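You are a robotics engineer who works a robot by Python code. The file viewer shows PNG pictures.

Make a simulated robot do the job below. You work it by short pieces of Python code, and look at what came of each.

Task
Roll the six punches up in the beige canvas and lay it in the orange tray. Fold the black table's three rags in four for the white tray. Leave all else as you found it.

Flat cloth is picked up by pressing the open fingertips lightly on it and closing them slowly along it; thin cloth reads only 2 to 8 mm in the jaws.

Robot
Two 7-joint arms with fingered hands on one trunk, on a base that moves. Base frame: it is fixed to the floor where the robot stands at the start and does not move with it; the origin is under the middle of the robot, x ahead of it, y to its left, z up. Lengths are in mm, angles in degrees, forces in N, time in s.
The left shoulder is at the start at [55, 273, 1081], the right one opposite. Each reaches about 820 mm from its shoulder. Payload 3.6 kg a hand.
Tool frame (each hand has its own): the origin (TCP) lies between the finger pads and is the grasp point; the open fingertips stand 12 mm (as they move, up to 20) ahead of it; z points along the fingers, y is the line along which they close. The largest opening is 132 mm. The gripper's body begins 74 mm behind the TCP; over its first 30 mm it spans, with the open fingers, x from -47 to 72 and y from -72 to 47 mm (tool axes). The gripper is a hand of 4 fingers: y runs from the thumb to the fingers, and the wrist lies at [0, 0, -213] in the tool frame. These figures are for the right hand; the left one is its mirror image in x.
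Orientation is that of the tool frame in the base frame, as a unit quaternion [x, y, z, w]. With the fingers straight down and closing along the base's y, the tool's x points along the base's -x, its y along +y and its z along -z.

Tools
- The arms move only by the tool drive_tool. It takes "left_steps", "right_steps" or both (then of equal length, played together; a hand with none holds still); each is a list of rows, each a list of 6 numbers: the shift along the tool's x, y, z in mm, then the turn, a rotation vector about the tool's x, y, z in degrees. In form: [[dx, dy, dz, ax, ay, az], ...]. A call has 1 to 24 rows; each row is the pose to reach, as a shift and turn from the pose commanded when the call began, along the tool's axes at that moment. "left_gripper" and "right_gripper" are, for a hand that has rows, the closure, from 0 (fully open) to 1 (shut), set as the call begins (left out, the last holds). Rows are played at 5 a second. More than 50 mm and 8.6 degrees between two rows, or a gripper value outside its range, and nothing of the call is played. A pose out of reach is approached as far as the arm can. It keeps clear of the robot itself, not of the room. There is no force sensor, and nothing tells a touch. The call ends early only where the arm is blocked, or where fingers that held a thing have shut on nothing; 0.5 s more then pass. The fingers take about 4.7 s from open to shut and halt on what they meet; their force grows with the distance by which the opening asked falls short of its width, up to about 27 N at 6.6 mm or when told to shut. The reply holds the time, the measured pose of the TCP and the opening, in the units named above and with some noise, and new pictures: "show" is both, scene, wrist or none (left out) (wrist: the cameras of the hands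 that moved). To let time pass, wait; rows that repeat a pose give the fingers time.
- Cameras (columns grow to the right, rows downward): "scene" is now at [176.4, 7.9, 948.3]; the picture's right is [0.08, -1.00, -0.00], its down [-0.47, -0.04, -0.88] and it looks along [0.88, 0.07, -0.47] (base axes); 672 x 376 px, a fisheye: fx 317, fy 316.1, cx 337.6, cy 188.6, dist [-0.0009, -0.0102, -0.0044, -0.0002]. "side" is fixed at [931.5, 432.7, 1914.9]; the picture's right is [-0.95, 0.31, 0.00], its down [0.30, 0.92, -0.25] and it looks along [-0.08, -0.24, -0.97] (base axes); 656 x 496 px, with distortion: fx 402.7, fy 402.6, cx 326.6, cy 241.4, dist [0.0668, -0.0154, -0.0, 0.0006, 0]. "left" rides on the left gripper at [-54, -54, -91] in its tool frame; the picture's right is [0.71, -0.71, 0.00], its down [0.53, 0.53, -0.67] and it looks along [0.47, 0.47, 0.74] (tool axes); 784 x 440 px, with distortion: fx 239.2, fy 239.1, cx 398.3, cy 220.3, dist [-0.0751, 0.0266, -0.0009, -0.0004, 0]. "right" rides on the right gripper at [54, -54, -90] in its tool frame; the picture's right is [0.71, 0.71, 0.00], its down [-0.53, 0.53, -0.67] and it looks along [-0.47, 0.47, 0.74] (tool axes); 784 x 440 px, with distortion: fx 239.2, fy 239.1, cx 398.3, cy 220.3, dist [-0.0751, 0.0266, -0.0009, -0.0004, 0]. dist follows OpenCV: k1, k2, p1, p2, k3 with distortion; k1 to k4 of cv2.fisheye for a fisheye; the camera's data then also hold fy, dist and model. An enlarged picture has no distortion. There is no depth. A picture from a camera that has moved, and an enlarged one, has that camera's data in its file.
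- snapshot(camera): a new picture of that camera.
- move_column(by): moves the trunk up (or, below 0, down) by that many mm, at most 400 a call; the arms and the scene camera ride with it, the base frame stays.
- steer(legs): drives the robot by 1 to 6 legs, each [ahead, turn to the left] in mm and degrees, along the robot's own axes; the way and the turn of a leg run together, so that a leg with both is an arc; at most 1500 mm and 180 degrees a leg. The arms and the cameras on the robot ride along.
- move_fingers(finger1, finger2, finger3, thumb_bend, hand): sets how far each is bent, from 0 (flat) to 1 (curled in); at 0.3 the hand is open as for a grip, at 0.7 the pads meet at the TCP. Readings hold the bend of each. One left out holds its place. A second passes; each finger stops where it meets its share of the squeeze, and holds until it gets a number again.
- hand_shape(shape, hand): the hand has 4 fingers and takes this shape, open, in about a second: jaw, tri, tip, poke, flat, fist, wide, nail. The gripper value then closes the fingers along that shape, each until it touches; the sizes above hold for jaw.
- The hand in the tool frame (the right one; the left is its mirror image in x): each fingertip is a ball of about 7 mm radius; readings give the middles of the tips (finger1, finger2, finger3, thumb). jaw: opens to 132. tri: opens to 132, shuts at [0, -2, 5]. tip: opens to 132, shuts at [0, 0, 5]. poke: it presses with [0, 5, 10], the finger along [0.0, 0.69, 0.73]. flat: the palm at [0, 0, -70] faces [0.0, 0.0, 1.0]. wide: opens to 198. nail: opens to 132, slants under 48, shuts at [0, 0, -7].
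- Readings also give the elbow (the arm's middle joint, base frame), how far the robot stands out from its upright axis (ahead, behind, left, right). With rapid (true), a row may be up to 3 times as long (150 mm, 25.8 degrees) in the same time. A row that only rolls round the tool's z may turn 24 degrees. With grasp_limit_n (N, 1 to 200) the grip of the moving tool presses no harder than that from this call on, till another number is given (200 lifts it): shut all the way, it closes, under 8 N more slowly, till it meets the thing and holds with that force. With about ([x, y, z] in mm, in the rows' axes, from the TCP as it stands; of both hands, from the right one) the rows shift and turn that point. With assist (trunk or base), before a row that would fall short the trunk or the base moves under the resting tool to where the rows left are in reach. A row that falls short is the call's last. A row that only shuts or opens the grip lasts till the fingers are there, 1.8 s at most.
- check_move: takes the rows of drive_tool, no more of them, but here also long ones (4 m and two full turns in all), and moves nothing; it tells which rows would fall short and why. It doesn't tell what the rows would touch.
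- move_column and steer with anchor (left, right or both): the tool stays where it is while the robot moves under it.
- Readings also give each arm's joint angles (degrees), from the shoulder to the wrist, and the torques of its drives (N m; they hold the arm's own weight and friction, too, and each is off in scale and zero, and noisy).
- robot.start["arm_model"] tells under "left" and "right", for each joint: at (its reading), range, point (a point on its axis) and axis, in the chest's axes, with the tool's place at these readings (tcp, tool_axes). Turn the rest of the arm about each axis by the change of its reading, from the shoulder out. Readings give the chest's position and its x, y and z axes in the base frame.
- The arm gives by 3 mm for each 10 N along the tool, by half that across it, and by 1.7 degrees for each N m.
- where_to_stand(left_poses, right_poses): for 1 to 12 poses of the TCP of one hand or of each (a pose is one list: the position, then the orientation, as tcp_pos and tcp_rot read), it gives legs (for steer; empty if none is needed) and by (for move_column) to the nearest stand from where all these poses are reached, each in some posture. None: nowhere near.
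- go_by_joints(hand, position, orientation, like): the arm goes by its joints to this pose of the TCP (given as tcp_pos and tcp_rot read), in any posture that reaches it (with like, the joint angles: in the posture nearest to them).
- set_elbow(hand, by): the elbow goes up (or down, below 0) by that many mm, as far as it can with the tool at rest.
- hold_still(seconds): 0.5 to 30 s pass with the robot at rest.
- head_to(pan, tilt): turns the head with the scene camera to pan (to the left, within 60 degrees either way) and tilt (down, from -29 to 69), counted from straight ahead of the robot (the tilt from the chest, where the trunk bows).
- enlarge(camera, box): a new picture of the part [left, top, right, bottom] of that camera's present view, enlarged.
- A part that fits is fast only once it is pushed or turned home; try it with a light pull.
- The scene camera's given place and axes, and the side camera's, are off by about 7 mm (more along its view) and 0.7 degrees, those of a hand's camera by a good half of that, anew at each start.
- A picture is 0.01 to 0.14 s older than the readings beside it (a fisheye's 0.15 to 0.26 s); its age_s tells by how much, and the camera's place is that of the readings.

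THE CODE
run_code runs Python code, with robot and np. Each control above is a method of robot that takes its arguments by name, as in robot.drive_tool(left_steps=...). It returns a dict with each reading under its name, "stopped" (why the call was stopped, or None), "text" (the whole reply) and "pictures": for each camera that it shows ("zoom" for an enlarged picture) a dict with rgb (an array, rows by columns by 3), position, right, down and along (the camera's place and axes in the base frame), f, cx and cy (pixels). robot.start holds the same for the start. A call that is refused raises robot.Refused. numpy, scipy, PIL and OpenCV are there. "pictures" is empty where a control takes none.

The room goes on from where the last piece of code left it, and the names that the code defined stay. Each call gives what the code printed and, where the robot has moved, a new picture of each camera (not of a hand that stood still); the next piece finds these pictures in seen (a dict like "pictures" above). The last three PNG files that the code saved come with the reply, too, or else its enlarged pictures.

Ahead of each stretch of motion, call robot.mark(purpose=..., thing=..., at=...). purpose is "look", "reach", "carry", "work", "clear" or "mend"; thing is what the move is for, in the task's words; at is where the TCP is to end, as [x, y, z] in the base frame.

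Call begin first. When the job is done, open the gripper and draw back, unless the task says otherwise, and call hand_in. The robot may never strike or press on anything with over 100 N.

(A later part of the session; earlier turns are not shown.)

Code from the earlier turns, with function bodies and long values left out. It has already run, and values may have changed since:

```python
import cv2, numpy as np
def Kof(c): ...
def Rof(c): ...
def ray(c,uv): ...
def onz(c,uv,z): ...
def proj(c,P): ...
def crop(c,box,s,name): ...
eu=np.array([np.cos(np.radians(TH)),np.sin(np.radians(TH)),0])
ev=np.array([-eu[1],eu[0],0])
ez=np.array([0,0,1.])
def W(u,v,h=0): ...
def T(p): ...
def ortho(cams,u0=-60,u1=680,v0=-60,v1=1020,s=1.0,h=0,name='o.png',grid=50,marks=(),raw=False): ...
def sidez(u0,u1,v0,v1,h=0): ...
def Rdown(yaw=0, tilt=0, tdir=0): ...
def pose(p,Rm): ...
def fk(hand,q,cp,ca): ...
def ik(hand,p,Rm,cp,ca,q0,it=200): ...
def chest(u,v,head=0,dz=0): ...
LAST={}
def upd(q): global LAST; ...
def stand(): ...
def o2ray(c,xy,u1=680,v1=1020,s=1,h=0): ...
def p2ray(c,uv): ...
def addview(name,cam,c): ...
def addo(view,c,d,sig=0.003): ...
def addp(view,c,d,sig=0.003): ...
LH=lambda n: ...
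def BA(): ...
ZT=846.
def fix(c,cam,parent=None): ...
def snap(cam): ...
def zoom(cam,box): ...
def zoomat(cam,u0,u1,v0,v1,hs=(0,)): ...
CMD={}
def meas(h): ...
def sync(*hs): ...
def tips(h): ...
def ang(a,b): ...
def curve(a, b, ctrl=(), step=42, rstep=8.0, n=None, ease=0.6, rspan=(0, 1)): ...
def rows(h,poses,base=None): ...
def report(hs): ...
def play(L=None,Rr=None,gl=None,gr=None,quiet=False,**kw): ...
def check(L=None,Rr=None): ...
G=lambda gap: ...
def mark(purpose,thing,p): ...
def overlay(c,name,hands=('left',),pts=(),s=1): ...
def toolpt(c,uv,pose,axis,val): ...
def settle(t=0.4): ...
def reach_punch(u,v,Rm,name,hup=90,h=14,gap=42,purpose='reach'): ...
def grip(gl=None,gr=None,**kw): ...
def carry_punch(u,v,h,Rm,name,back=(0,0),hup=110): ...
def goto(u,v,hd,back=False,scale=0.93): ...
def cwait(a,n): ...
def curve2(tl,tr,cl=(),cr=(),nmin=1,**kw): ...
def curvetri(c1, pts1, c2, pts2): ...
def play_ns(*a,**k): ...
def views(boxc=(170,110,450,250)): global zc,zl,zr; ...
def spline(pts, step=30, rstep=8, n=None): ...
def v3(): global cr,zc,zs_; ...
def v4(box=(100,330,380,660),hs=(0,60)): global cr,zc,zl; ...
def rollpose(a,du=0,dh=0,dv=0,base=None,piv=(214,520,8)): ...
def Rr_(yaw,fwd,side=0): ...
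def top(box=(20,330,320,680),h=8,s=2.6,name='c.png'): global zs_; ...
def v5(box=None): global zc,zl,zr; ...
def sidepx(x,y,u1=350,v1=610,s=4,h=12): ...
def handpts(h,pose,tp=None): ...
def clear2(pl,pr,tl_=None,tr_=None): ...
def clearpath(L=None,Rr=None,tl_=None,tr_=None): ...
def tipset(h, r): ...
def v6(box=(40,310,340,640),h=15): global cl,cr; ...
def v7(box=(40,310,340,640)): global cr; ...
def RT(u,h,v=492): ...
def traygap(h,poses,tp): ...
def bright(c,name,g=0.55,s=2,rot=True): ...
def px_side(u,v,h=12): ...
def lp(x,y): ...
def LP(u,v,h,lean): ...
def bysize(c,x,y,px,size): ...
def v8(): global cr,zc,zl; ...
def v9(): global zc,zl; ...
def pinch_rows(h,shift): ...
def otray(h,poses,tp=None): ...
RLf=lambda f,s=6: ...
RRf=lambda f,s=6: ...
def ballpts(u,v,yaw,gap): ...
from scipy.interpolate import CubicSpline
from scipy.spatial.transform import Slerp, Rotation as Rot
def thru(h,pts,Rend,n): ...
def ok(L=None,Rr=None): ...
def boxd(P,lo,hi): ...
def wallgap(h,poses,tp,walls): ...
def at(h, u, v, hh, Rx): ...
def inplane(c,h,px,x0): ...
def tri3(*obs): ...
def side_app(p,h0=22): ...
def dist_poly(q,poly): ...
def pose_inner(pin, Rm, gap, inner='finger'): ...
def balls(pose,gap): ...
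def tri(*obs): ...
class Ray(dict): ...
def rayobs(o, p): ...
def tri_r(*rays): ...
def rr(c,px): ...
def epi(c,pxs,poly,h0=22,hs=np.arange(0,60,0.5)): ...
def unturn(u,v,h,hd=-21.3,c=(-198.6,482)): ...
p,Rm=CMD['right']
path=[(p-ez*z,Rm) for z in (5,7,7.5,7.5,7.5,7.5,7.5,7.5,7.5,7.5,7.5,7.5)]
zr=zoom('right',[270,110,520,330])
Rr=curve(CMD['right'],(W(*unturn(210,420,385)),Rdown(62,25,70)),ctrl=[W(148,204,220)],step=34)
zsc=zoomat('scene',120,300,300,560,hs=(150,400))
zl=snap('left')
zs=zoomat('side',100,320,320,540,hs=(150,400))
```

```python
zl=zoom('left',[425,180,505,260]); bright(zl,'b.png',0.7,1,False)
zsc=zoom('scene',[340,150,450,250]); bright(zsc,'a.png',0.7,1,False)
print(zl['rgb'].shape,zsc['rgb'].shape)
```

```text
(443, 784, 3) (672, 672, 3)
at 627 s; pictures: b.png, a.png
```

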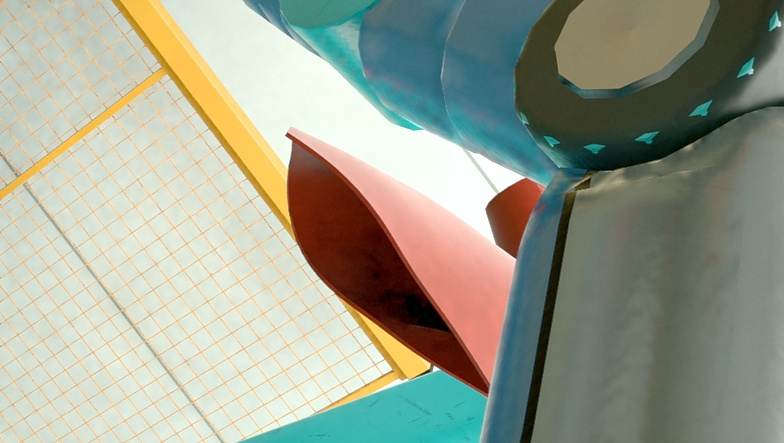

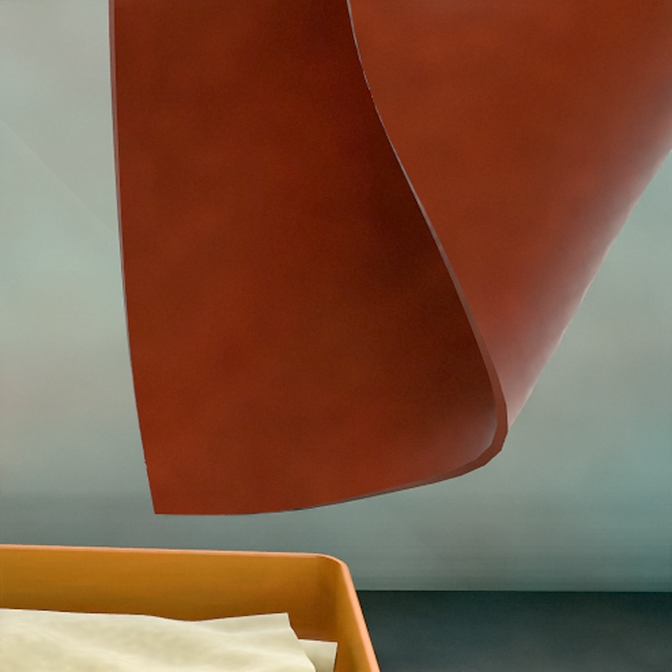

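```python
print(tri_r(rr(zsc,(155,513)),rr(zl,(289,131))))
def epi2(ca,pxs,cb,poly,dmin=60,dmax=600):
    poly=np.array(poly,float)
    for px in pxs:
        o,d=rr(ca,px); ts=np.arange(dmin,dmax,0.5); P=o+ts[:,None]*d; q=proj(cb,P)
        e=[dist_poly(x,poly) for x in q]; i=int(np.argmin(e)); print(px,round(e[i],1),T(P[i]))
print('vertical hem'); epi2(zsc,[(135,380),(120,240),(112,100)],zl,[(289,131),(330,160),(365,200),(400,255),(450,330),(488,390)],150,400)
print('bottom hem'); epi2(zsc,[(260,512),(380,495),(480,465),(500,420),(450,280),(380,110)],zl,[(289,131),(289,200),(298,245),(330,290),(400,345),(488,395)],150,400)
print(T(zsc['position']),T(zl['position']))
```

```text
(array([178.2, 456.4, 215.5]), [1.2, 1.2])
vertical hem
(135, 380) 0.9 [183.1 458.6 228.4]
(120, 240) 0.1 [183.9 460.6 244.6]
(112, 100) 0.9 [183.2 461.9 260.5]
bottom hem
(260, 512) 8.5 [174.7 445.1 215.9]
(380, 495) 0.4 [171.6 432.7 219.3]
(480, 465) 0.2 [165.1 423.9 225.3]
(500, 420) 0.0 [159.9 423.7 232.2]
(450, 280) 0.5 [154.5 431.1 248.2]
(380, 110) 0.8 [158.6 437.8 263.9]
[-13.9 474.1 294.7] [266.7 750.  184.4]
at 627 s; pictures: none, as the robot has not moved
```

```python
def Raxes(z,y):
    z=np.array(z,float);y=np.array(y,float)
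    z=z[0]*eu+z[1]*ev+z[2]*ez; y=y[0]*eu+y[1]*ev+y[2]*ez
    z/=np.linalg.norm(z); y=y-z*(y@z); y/=np.linalg.norm(y); return Rot.from_matrix(np.array([np.cross(y,z),y,z]).T)
def Tv(d): return np.round([d@eu,d@ev,d@ez],2)
RL1=Raxes((0,-1,-0.05),(-np.cos(np.radians(20)),0,np.sin(np.radians(20))))
tgt=(W(182,439.5,235)-RL1.apply([0,0,5.7]),RL1)
L=curve(CMD['left'],tgt,ctrl=[W(182,540,238)],step=28,rspan=(0,0.7))
print(len(L),ok(L,None)[:200],clearpath(L,[CMD['right']]*len(L)))
mark('reach','red rag',tgt[0])
play(L,None,gl=G(40))
zl=zoom('left',[280,110,520,330]); bright(zl,'b.png',0.7,1,False)
zsc=zoom('scene',[300,110,470,270]); bright(zsc,'a.png',0.7,1,False)
print(T(tips('left')))
```

```text
9 every row is in reach
left fingertips at the last pose, as now bent (base frame): [[660.0, 227.0, 992.0], [656.0, 207.0, 1093.0], [722.0, 204.0, 1172.0], [721.0, 195.0, 1069.0]]
 [156, 140, 124, 108, 94, 83, 74, 70, 56]
left tcp [182.5 444.6 235.1] err [ 0.5 -0.6 -0.2] rot err 0.2 gap 40.0 tip h [147.3 244.1 323.3 226. ] q [ 34.  33. -39. 113. -75.  38.  60.]
[[150.2 455.8 147.3]
 [158.1 439.7 244.1]
 [214.9 446.9 323.3]
 [208.4 439.9 226. ]]
at 629 s; pictures: scene, left, side, b.png, a.png
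```

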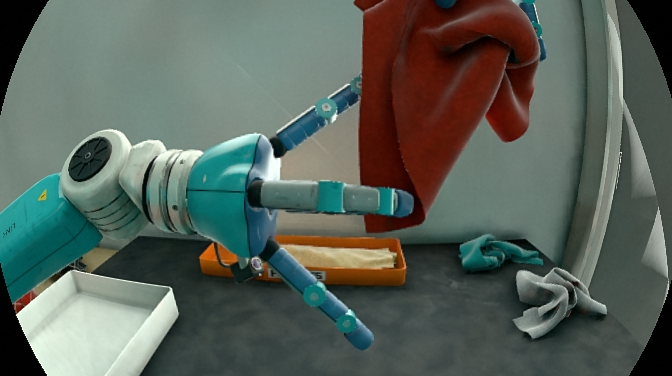

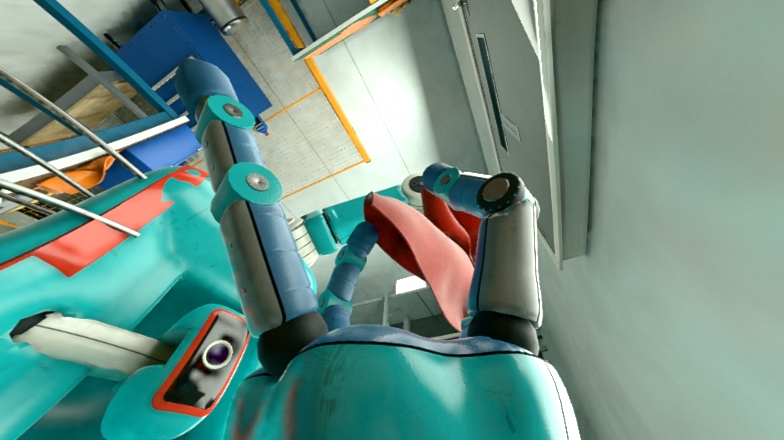

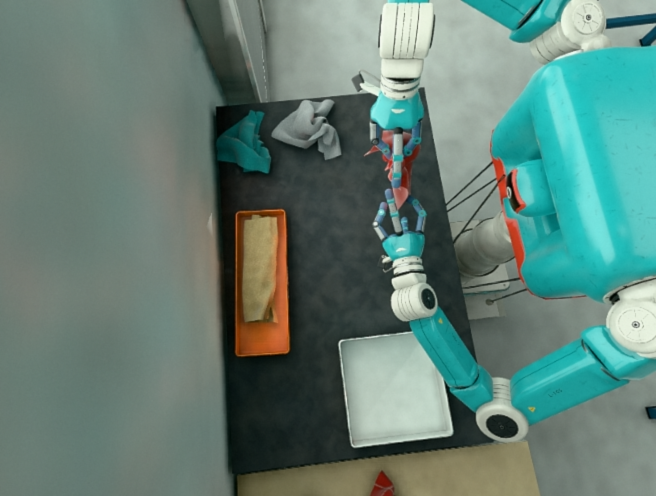

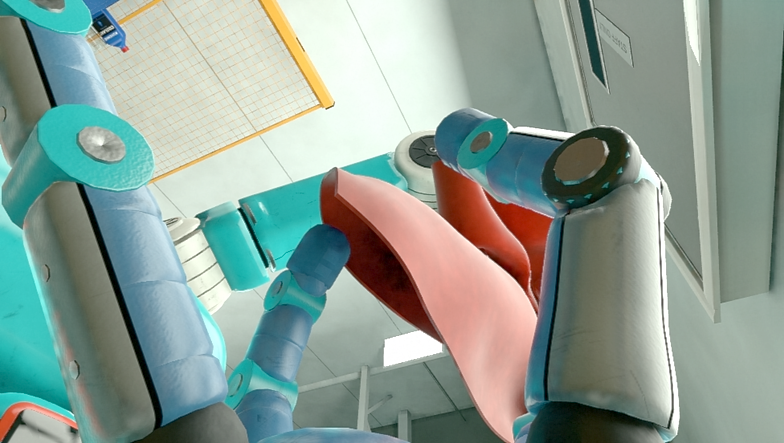

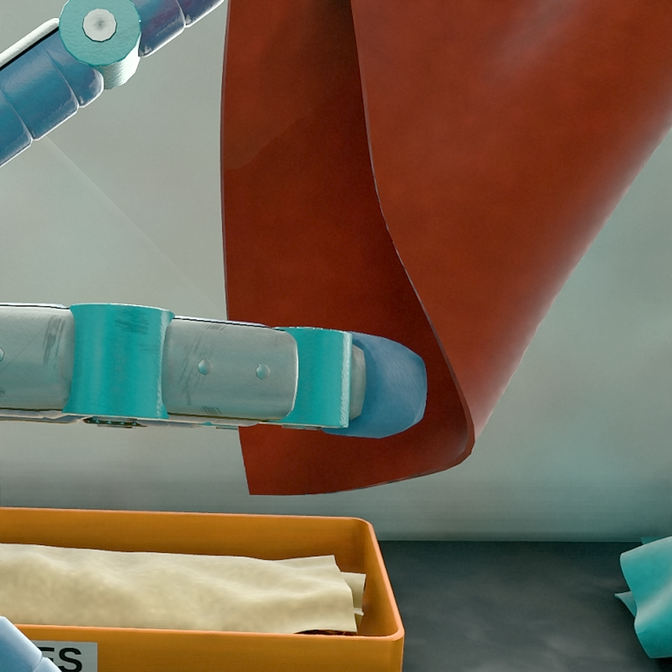

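```python
play_ns([CMD['left']],None,gl=1)
zl=zoom('left',[280,110,520,330]); bright(zl,'b.png',0.7,1,False)
RR1=Raxes((0,1,-0.05),(-1,0,0))
tl=(W(200,560,410),Rdown(90,5,-90)); tr=(W(200,300,190),RR1)
L,Rr=curve2(tl,tr,cl=[W(185,520,270)],cr=[W(210,330,370)],step=30)
print(len(L),ok(L,Rr)[:200],clearpath(L,Rr))
print([round(float(np.linalg.norm(a[0]-b[0]))) for a,b in zip(L,Rr)])
print(LAST['left_fingertips'])
```

```text
left tcp [182.5 444.9 235.3] err [ 0.5 -0.3  0. ] rot err 0.2 gap 0.0 tip h [153.4 236.1 316.5 232.3] q [ 34.  33. -39. 113. -75.  38.  60.]
12 every row is in reach
left fingertips at the last pose, as now bent (base frame): [[748.0, 400.0, 1251.0], [727.0, 314.0, 1247.0], [713.0, 231.0, 1265.0], [737.0, 312.0, 1249.0]]
right fingertips at t [62, 62, 53, 50, 57, 71, 91, 114, 138, 162, 186, 210]
[157, 156, 159, 165, 176, 192, 213, 237, 263, 289, 314, 341]
[[-87.3, -0.4, -2.2], [0.4, 2.6, 8.9], [86.5, 0.1, -0.7], [-0.2, -7.1, 7.1]]
at 632 s; pictures: scene, left, side, b.png
```

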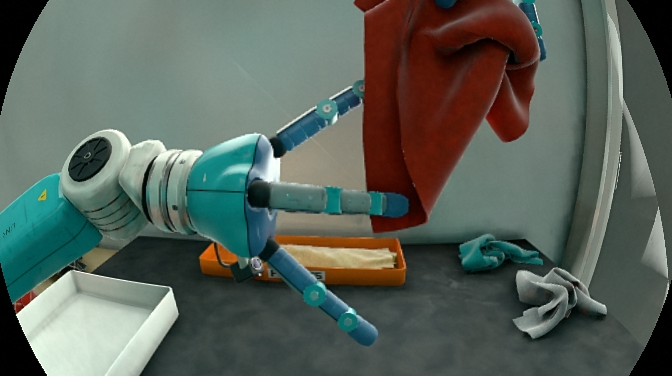

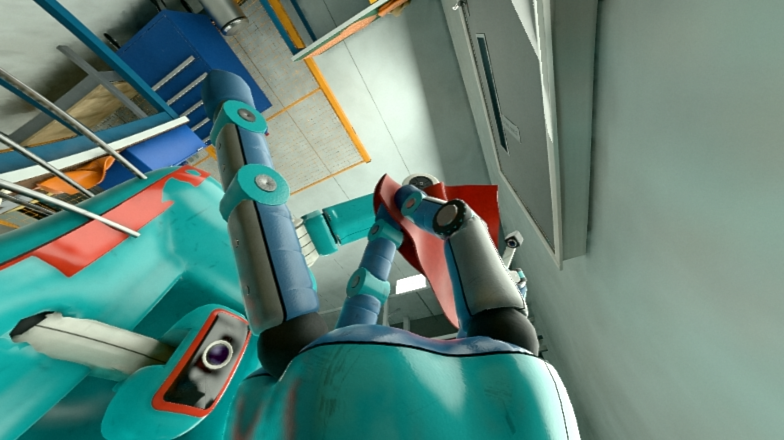

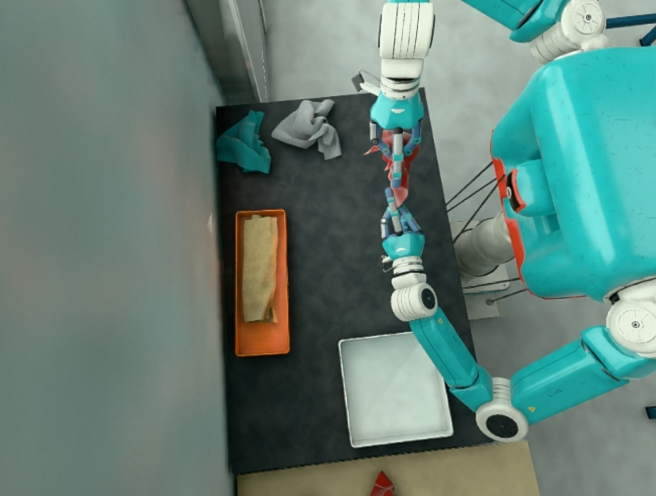

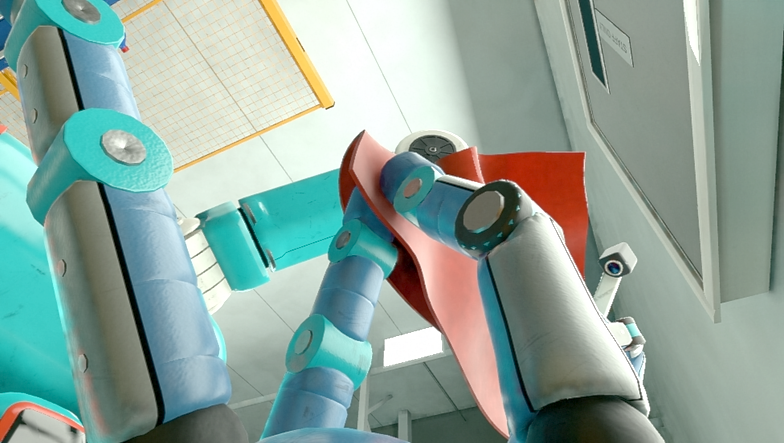

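```python
L1=thru('left',[(184,470,275),(188,500,320),(194,535,368),(200,560,410)],Rdown(90,5,-90),16)
R1=thru('right',[(200,365,365),(197,338,315),(198,315,250),(200,300,190)],RR1,16)
print([round(float(np.linalg.norm(a[0]-b[0]))) for a,b in zip(L1,R1)]); print(clearpath(L1,R1)); print(ok(L1,R1)[:100])
```

```text
[150, 145, 141, 139, 139, 142, 150, 162, 180, 202, 226, 250, 273, 296, 318, 341]
[53, 51, 52, 45, 35, 29, 31, 42, 60, 81, 104, 127, 148, 169, 189, 210]
every row is in reach
left fingertips at the last pose, as now bent (base frame): [[748.0, 400.0, 12
at 632 s; pictures: scene, side
```

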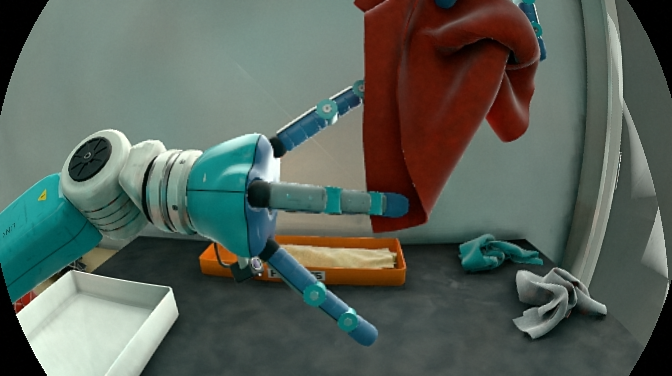

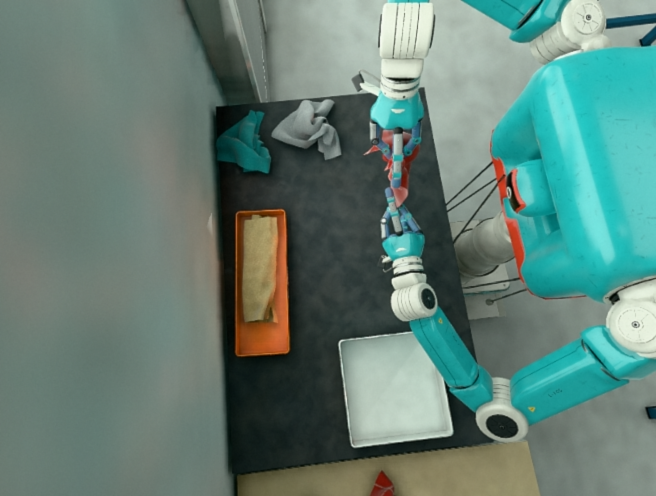

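```python
mark('work','red rag',L1[-1][0])
play_ns(L1,R1,gr=G(50))
zsc=zoomat('scene',150,250,380,700,hs=(0,450)); bright(zsc,'a.png',0.7,1,False)
zr=snap('right'); bright(zr,'b.png',0.7,2,False)
```

```text
left tcp [200.8 559.7 410.4] err [ 0.8 -0.3  0.4] rot err 0.2 gap 0.0 tip h [403.6 401.6 412.7 404.6] q [106.  46. -60.  94. -65. 104.  78.]
right tcp [200.1 299.8 190.1] err [ 0.1 -0.2  0.1] rot err 0.3 gap 51.6 tip h [ 98.7 190.6 284.6 189.6] q [ 20.  54. -27. 104. -39.  57.   6.]
at 638 s; pictures: scene, right, left, side, a.png, b.png
```

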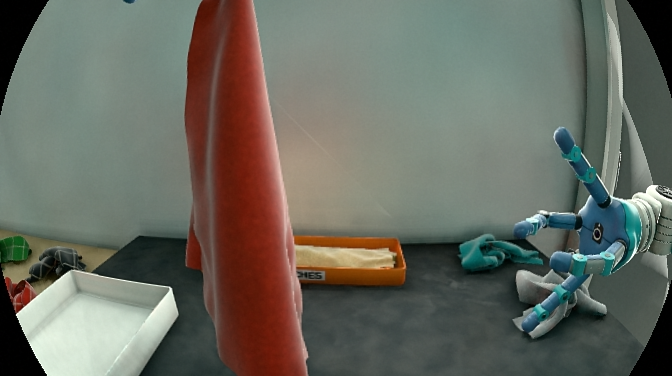

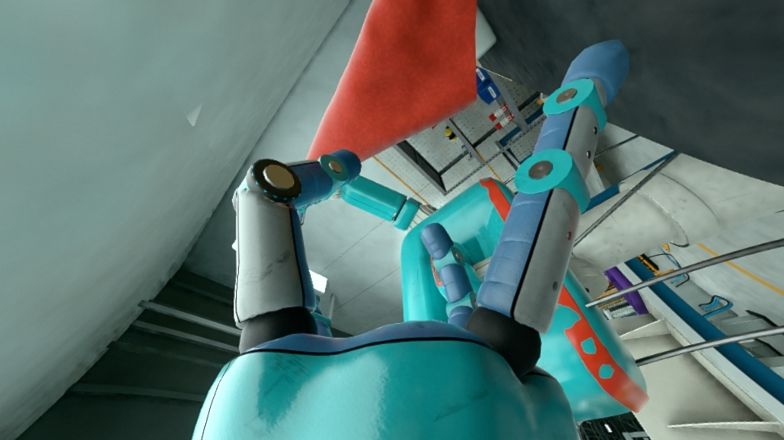

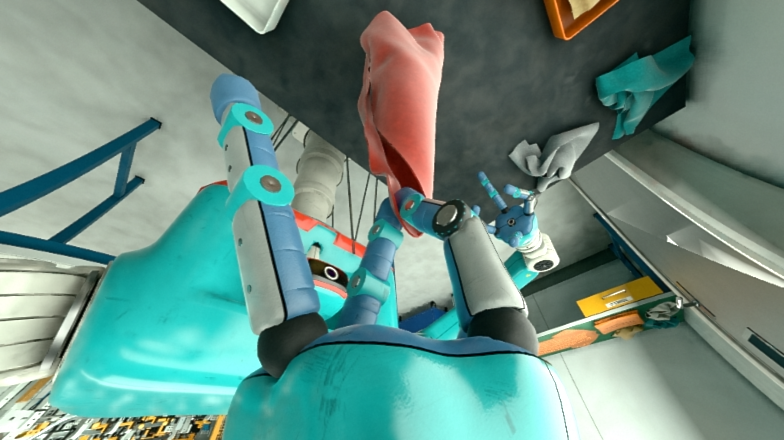

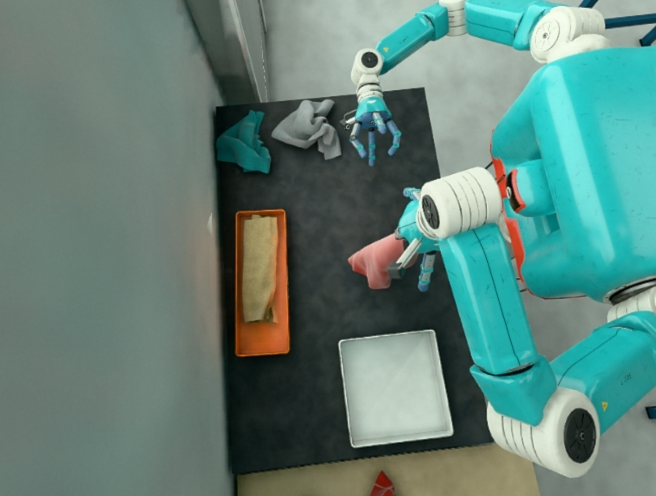

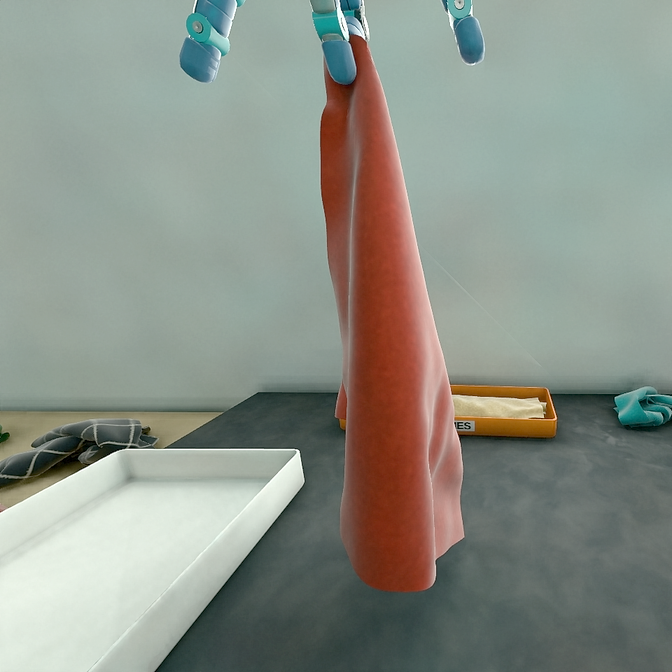

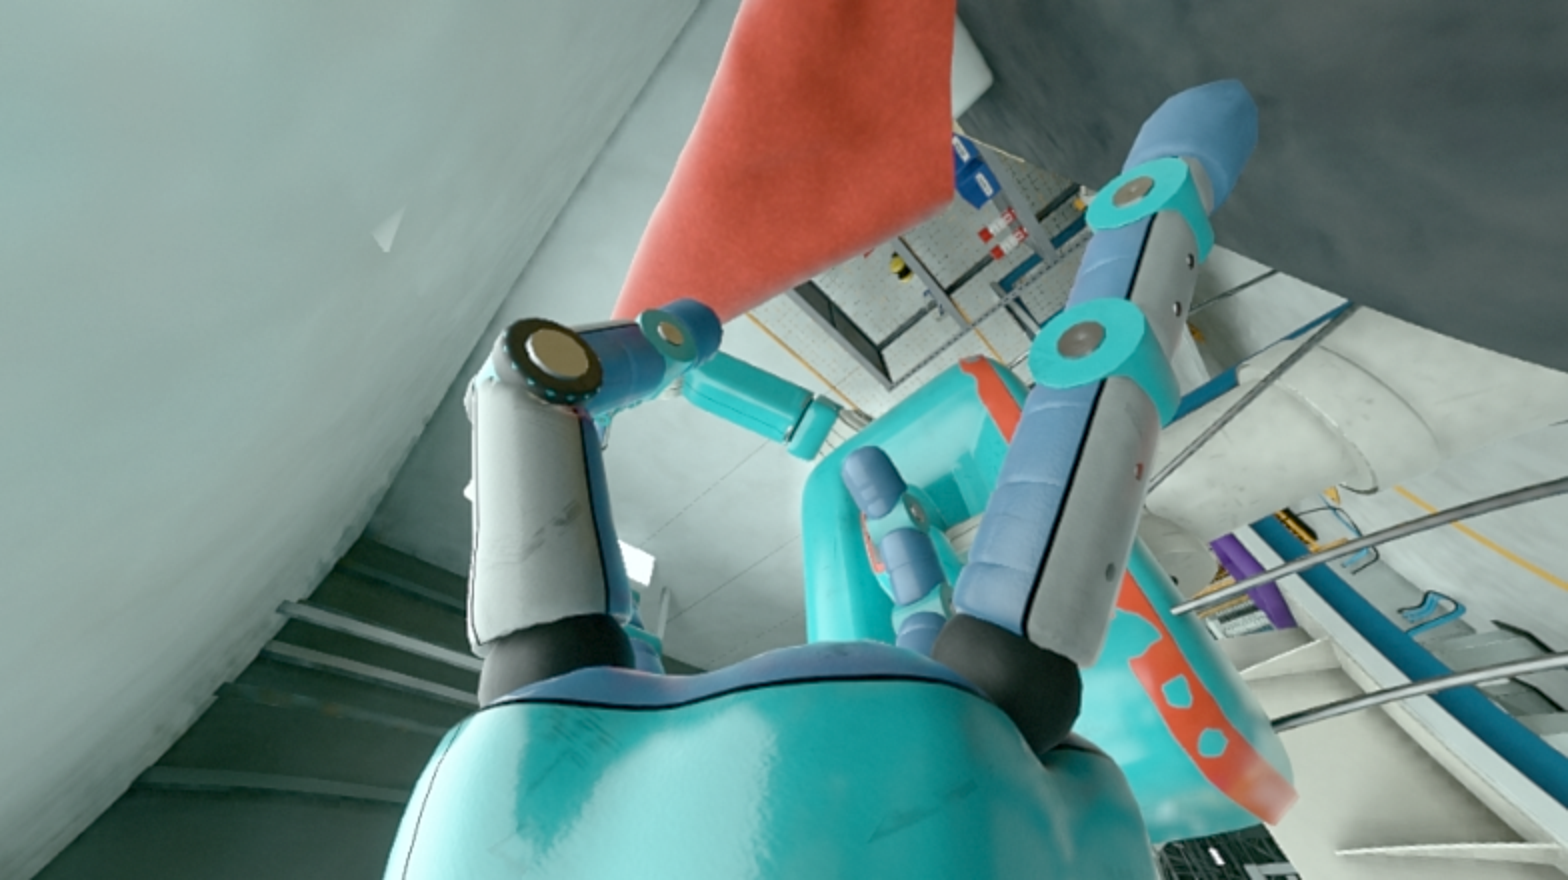

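```python
zl=zoom('left',[310,0,490,220]); bright(zl,'a.png',0.8,1,False)
zr=zoom('right',[290,0,500,170]); bright(zr,'b.png',0.8,1,False)
zs=zoom('side',[335,215,425,305]); bright(zs,'c.png',0.8,1,False)
```

```text
at 639 s; pictures: a.png, b.png, c.png
```

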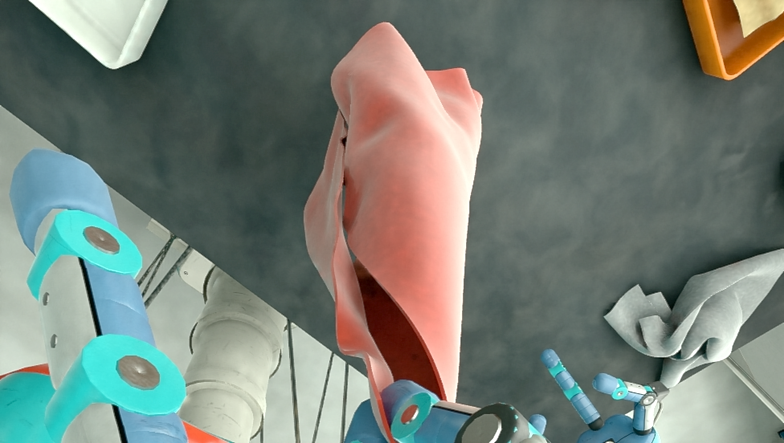

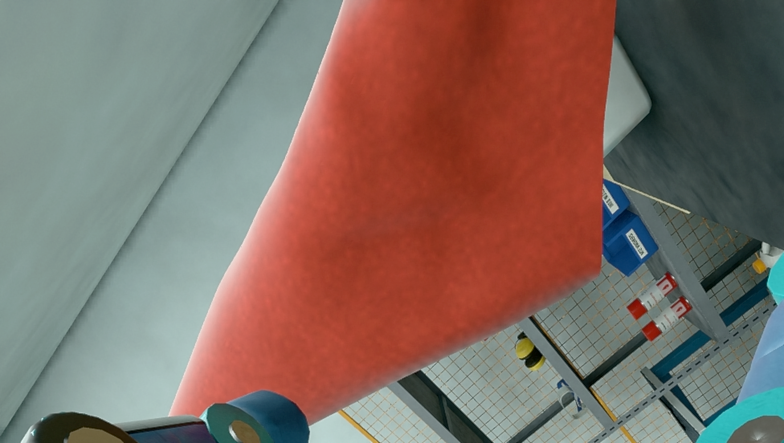

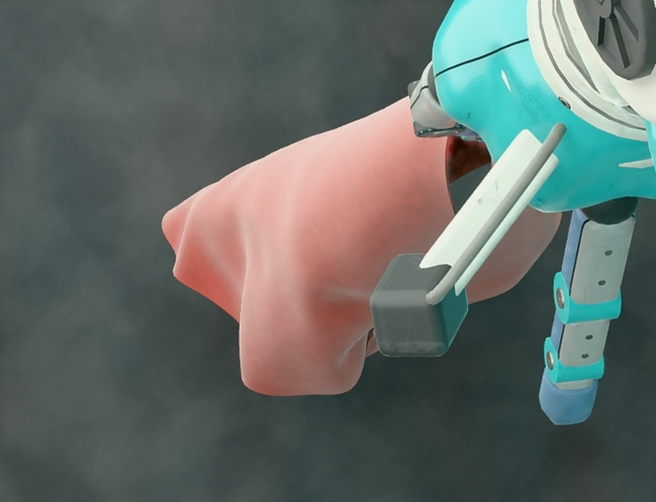

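```python
zl=zoom('left',[345,0,455,110]); bright(zl,'a.png',0.9,1,False)
zsc=zoomat('scene',120,300,480,640,hs=(20,260)); bright(zsc,'b.png',0.7,1,False)
zr=zoom('right',[330,0,520,60]); bright(zr,'c.png',0.8,1,False)
print(T(zl['position']),T(zr['position']))
```

```text
[255.9 623.6 497.6] [256.8 203.3 139.3]
at 639 s; pictures: a.png, b.png, c.png
```

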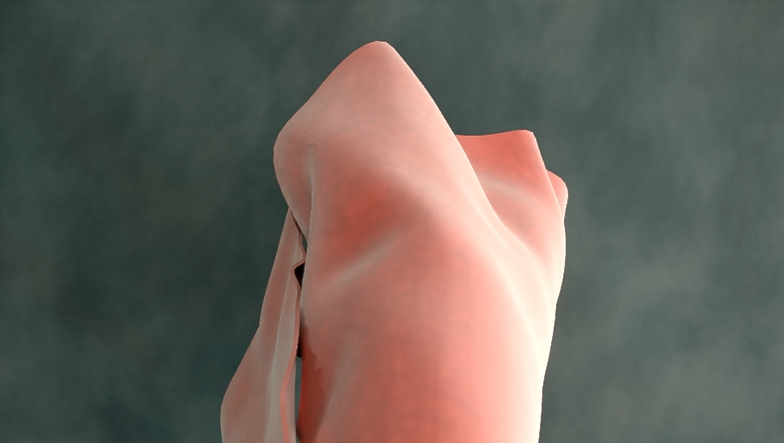

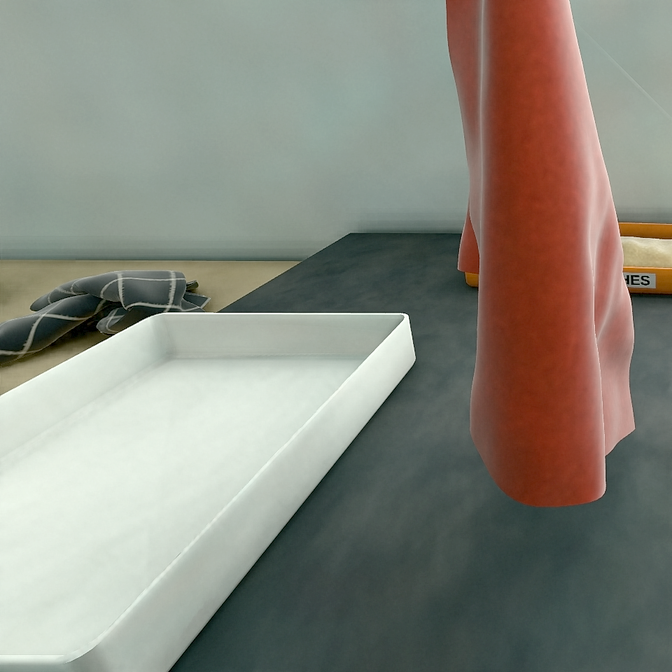

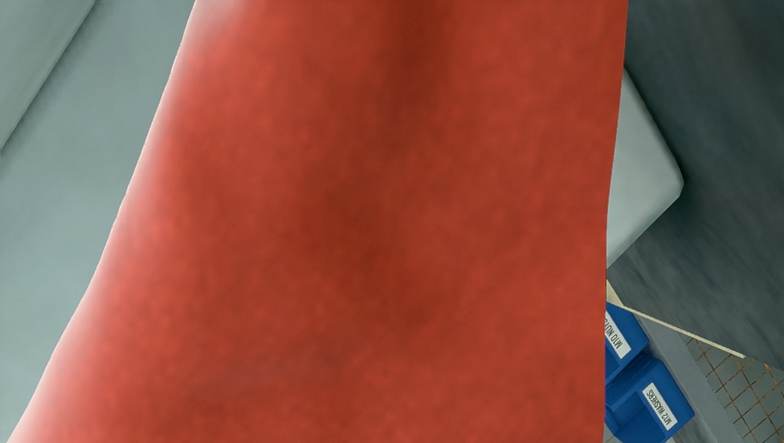

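```python
print('K3?',tri_r(rr(zsc,(635,430)),rr(zl,(530,131))),tri_r(rr(zsc,(635,430)),rr(zl,(567,185))))
print('K3 side',tri_r(rr(zsc,(635,430)),rr(zs,(163,218))),tri_r(rr(zsc,(635,430)),rr(zs,(175,275))))
print('far lobe',tri_r(rr(zsc,(459,270)),rr(zl,(378,42))),tri_r(rr(zsc,(459,270)),rr(zs,(255,392))),tri_r(rr(zsc,(459,270)),rr(zl,(280,135))))
zr2=zoom('right',[290,0,500,170])
print('near lobe',tri_r(rr(zsc,(560,507)),rr(zr2,(601,272))))
for px in [(163,218),(175,275)]:
    for q in [(530,131),(567,185),(378,42)]:
        print(px,q,tri_r(rr(zs,px),rr(zl,q)))
```

```text
K3? (array([287.6, 508.9, -29.3]), [1.5, 1.5]) (array([281.9, 496.3, -14.7]), [11.4, 11.4])
K3 side (array([273.4, 500.1, -10.3]), [6.0, 6.0]) (array([274. , 513.8, -17.3]), [7.9, 7.9])
far lobe (array([251.6, 606.2, 147.5]), [11.9, 11.9]) (array([255.7, 611.2, 144.1]), [9.4, 9.4]) (array([222.6, 603.4, 159.9]), [0.4, 0.4])
near lobe (array([121.7, 520.6, 112.7]), [1.8, 1.8])
(163, 218) (530, 131) (array([281.8, 519.1,  58.9]), [10.0, 10.0])
(163, 218) (567, 185) (array([281.8, 509.9,  70.8]), [1.5, 1.5])
(163, 218) (378, 42) (array([283.2, 594. , 369.4]), [32.9, 32.9])
(175, 275) (530, 131) (array([280.9, 537.6,  84.5]), [2.8, 2.8])
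(175, 275) (567, 185) (array([282. , 542.5, 155.7]), [12.3, 12.3])
(175, 275) (378, 42) (array([276.1, 584.6, 227.7]), [25.8, 25.8])
at 639 s; pictures: 1631_zoom.png
```

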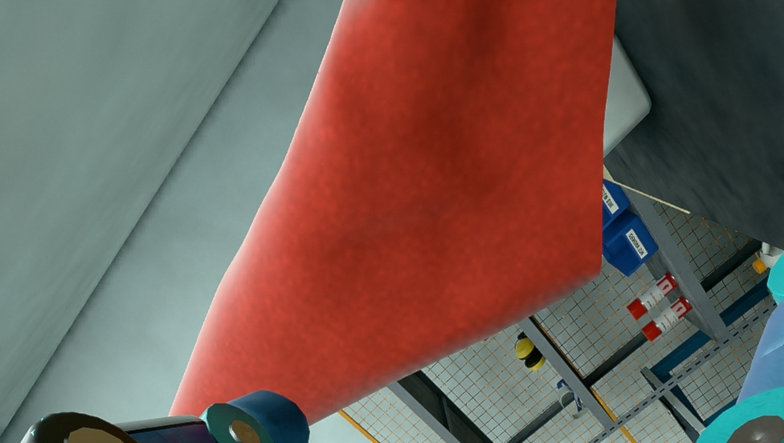

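```python
RA=Rdown(0,35,0)
tl=(W(450,490,420),RA); tr=(W(200,190,150),Rdown(120,10,90))
L,Rr=curve2(tl,tr,cl=[W(330,540,430)],cr=[W(200,230,190)],step=24,rstep=6)
print(len(L),ok(L,Rr)[:400],clearpath(L,Rr))
def thru_from(pose,pts,Rs,n):
    P=np.array([pose[0]]+[W(*p) for p in pts]); d=np.r_[0,np.cumsum(np.linalg.norm(np.diff(P,axis=0),axis=1))]; t=d/d[-1]
    cs_=CubicSpline(t,P,bc_type='natural'); sl=Slerp(t,Rot.concatenate([pose[1]]+list(Rs)))
    return [(cs_(x),sl(min(x,1))) for x in np.linspace(0,1,n+1)[1:]]
L2=thru_from(tl,[(400,488,395),(335,486,365),(245,484,280),(165,482,195)],[Rdown(0,28,0),Rdown(5,20,0),Rdown(35,10,0),Rdown(80,0,0)],16)
print(ok(L[2::3]+[L[-1]]+L2,None)[:400])
```

```text
18 every row is in reach
left fingertips at the last pose, as now bent (base frame): [[1029.0, 181.0, 1315.0], [966.0, 197.0, 1259.0], [903.0, 207.0, 1220.0], [963.0, 189.0, 1262.0]]
right fingertips at the last pose, as now bent (base frame): [[683.0, -135.0, 989.0], [624.0, -56.0, 988.0], [624.0, 40.0, 1017.0], [684.0, -36.0, 994.0]]
 [210, 209, 210, 211, 214, 218, 224, 231, 241, 252, 264, 277, 291, 306, 321, 321, 316, 311]
every row is in reach
left fingertips at the last pose, as now bent (base frame): [[712.0, 324.0, 1041.0], [677.0, 247.0, 1032.0], [652.0, 176.0, 1037.0], [685.0, 244.0, 1035.0]]
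at 639 s; pictures: scene, side
```

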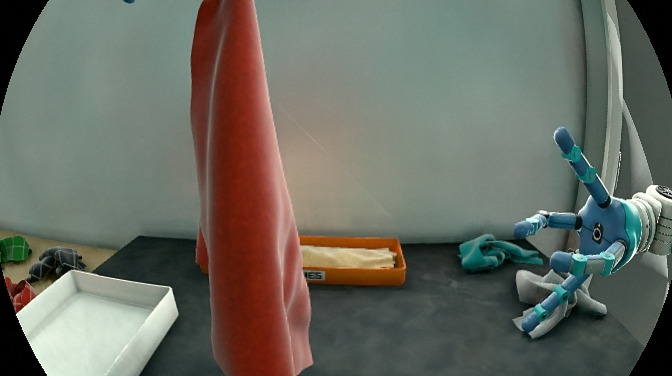

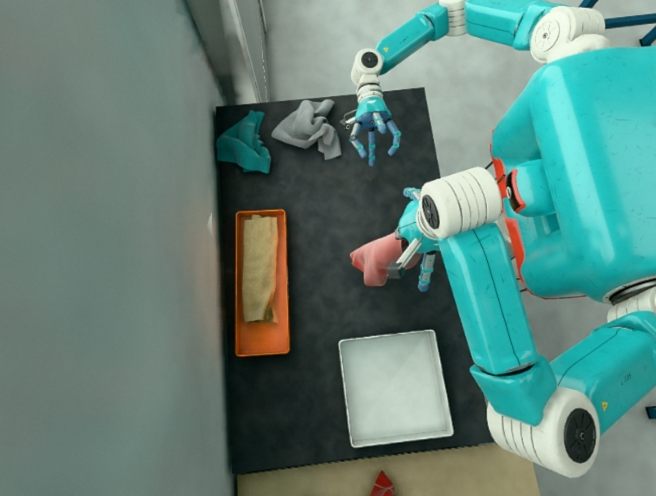

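```python
mark('work','red rag',tl[0])
play_ns(L,Rr,gr=G(44))
zsc=zoomat('scene',380,520,380,600,hs=(0,450)); bright(zsc,'a.png',0.7,1,False)
zs=zoomat('side',330,560,370,610,hs=(0,250)); bright(zs,'c.png',0.8,1,False)
```

```text
left tcp [450.5 490.7 419.7] err [ 0.5  0.7 -0.3] rot err 0.3 gap 0.0 tip h [468.8 412.  373.3 416. ] q [115.  20. -79.  44. -95.  79. -41.]
right tcp [200.2 190.4 149.6] err [ 0.2  0.4 -0.4] rot err 0.4 gap 44.0 tip h [143.2 141.8 174.1 147.3] q [ 53.  71. -50. 119. -90.  84.  27.]
at 646 s; pictures: scene, right, left, side, a.png, c.png
```

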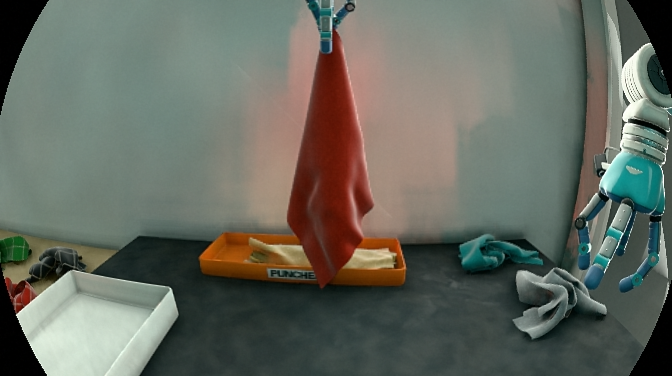

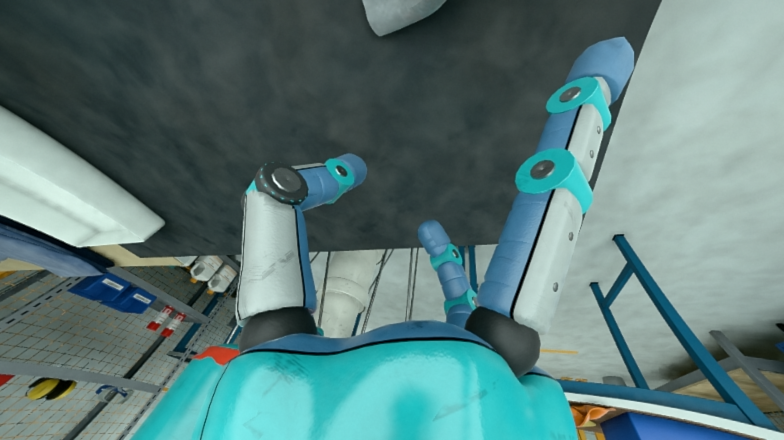

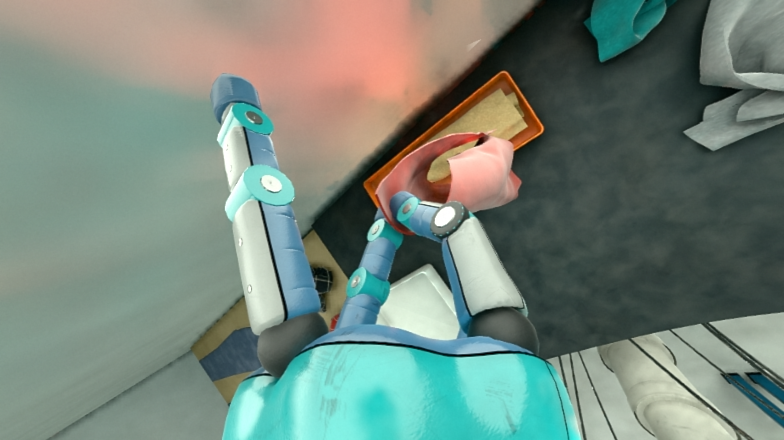

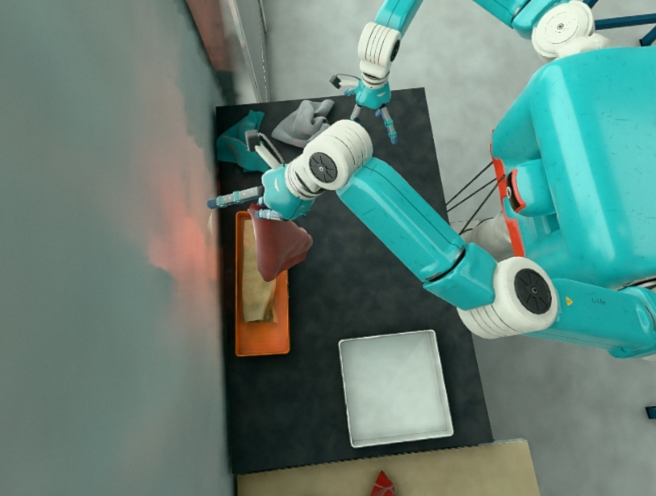

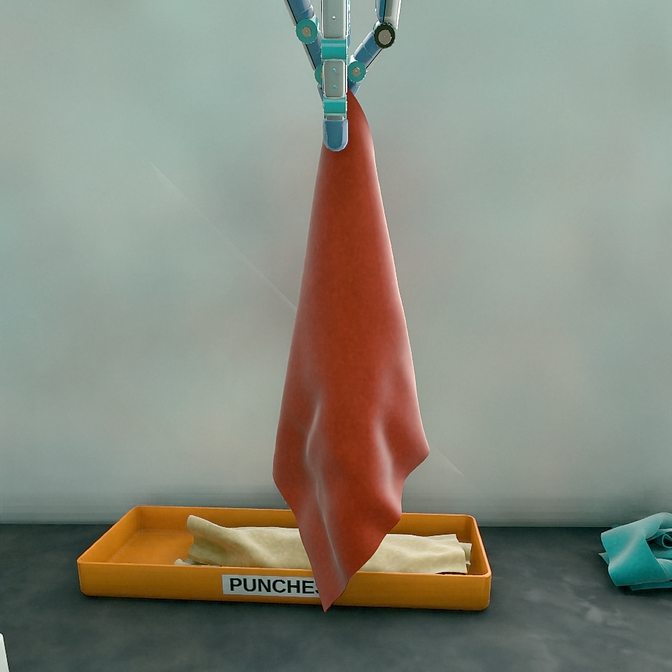

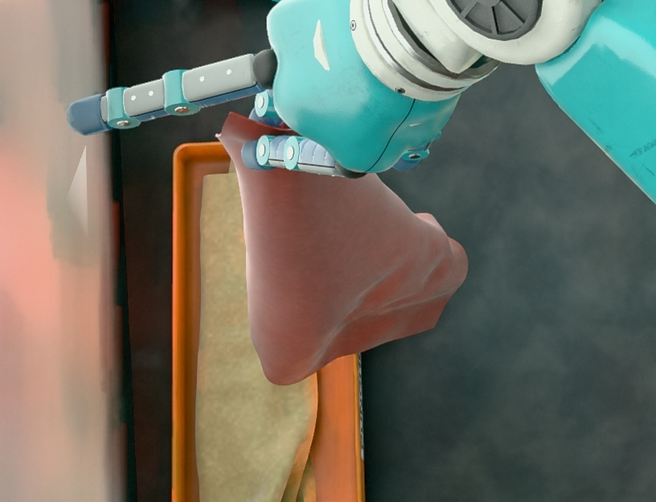

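```python
L2=thru_from(CMD['left'],[(400,488,397),(330,486,368),(243,484,282),(165,482,195)],[Rdown(0,28,0),Rdown(2,20,0),Rdown(25,10,0),Rdown(70,0,0)],20)
print(ok(L2,None)[:40],clearpath(L2,[CMD['right']]*20)[-1])
mark('work','red rag',L2[-1][0])
play_ns(L2,None)
top((0,500,230,740),h=10,s=1.8,name='a.png')
zsc=zoomat('scene',100,400,260,700,hs=(0,200)); bright(zsc,'b.png',0.7,1,False)
```

```text
every row is in reach
left fingertips at 128
left tcp [165.8 481.4 194.9] err [ 0.8 -0.6 -0.1] rot err 0.2 gap 0.0 tip h [195.3 185.7 190.8 190.2] q [100.  30. -83. 105. -80.  79.  73.]
at 654 s; pictures: scene, left, side, a.png, b.png
```

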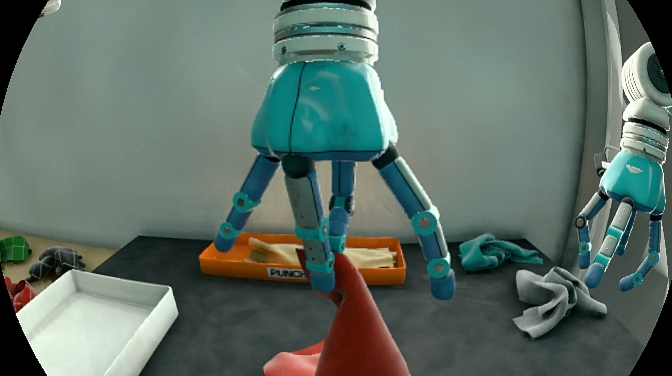

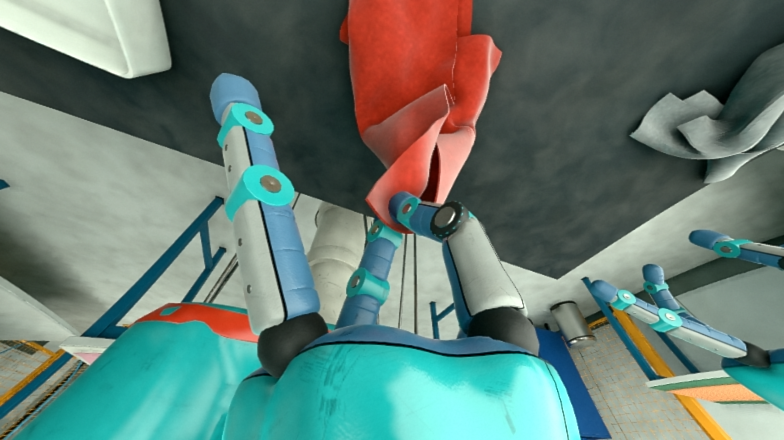

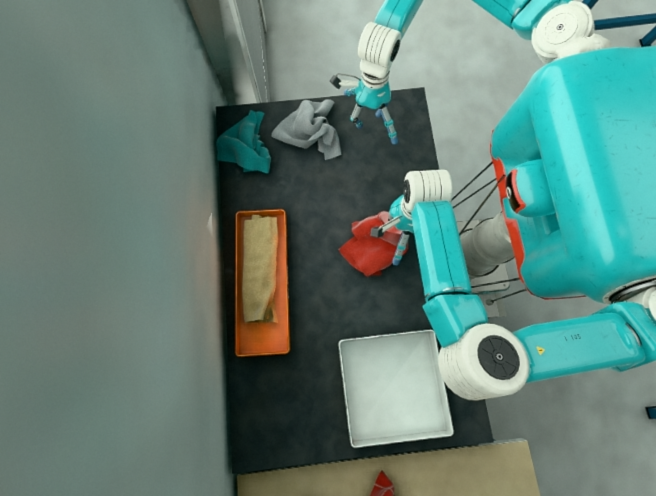

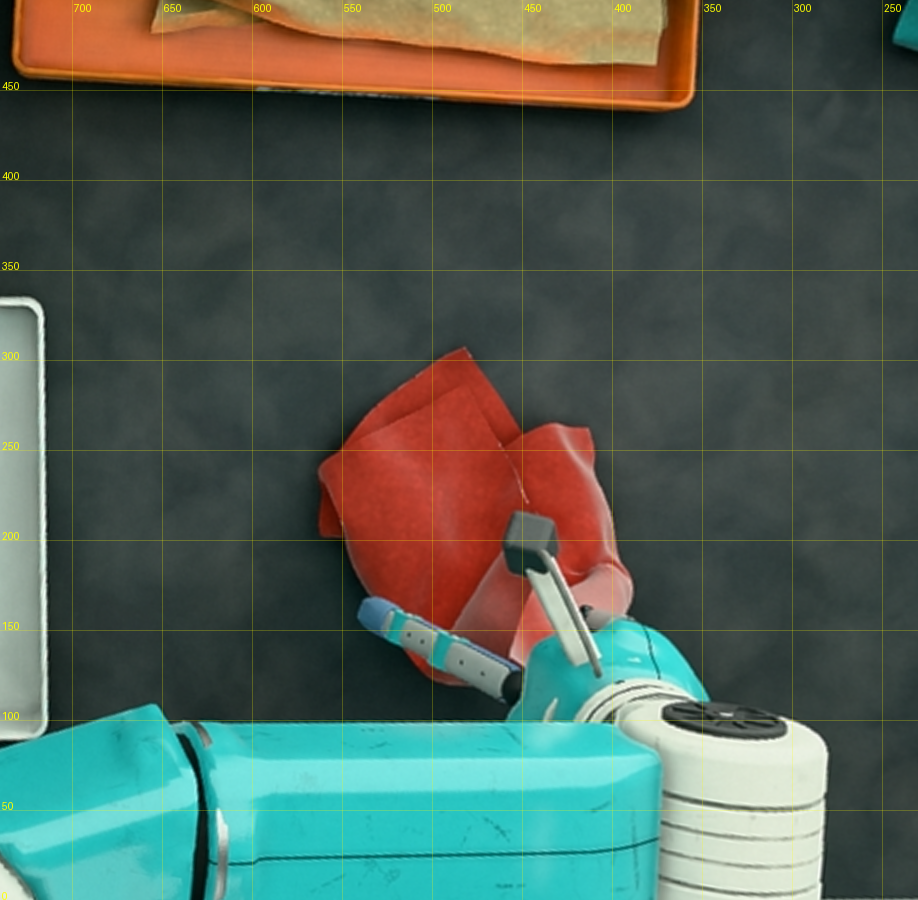

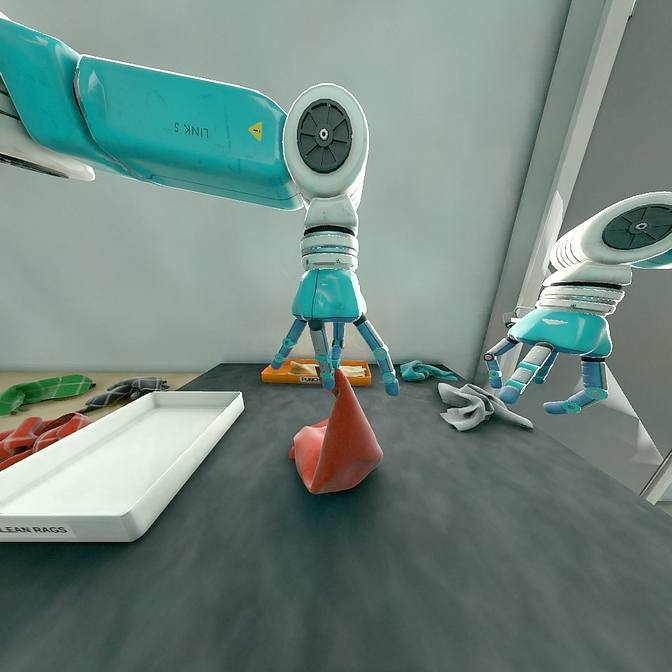

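```python
top((150,330,380,580),h=15,s=4.5,name='a.png')
zl=zoom('left',[330,0,520,130]); bright(zl,'b.png',0.8,1,False)
print(T(zl['position']),[T(onz(zl,(x,0),ZT+15)) for x in (100,400,700)])
```

```text
[237.5 515.6 287.4] [array([223.9, 566.7,  15. ]), array([257.1, 496.2,  15. ]), array([290.2, 425.7,  15. ])]
at 654 s; pictures: a.png, b.png
```

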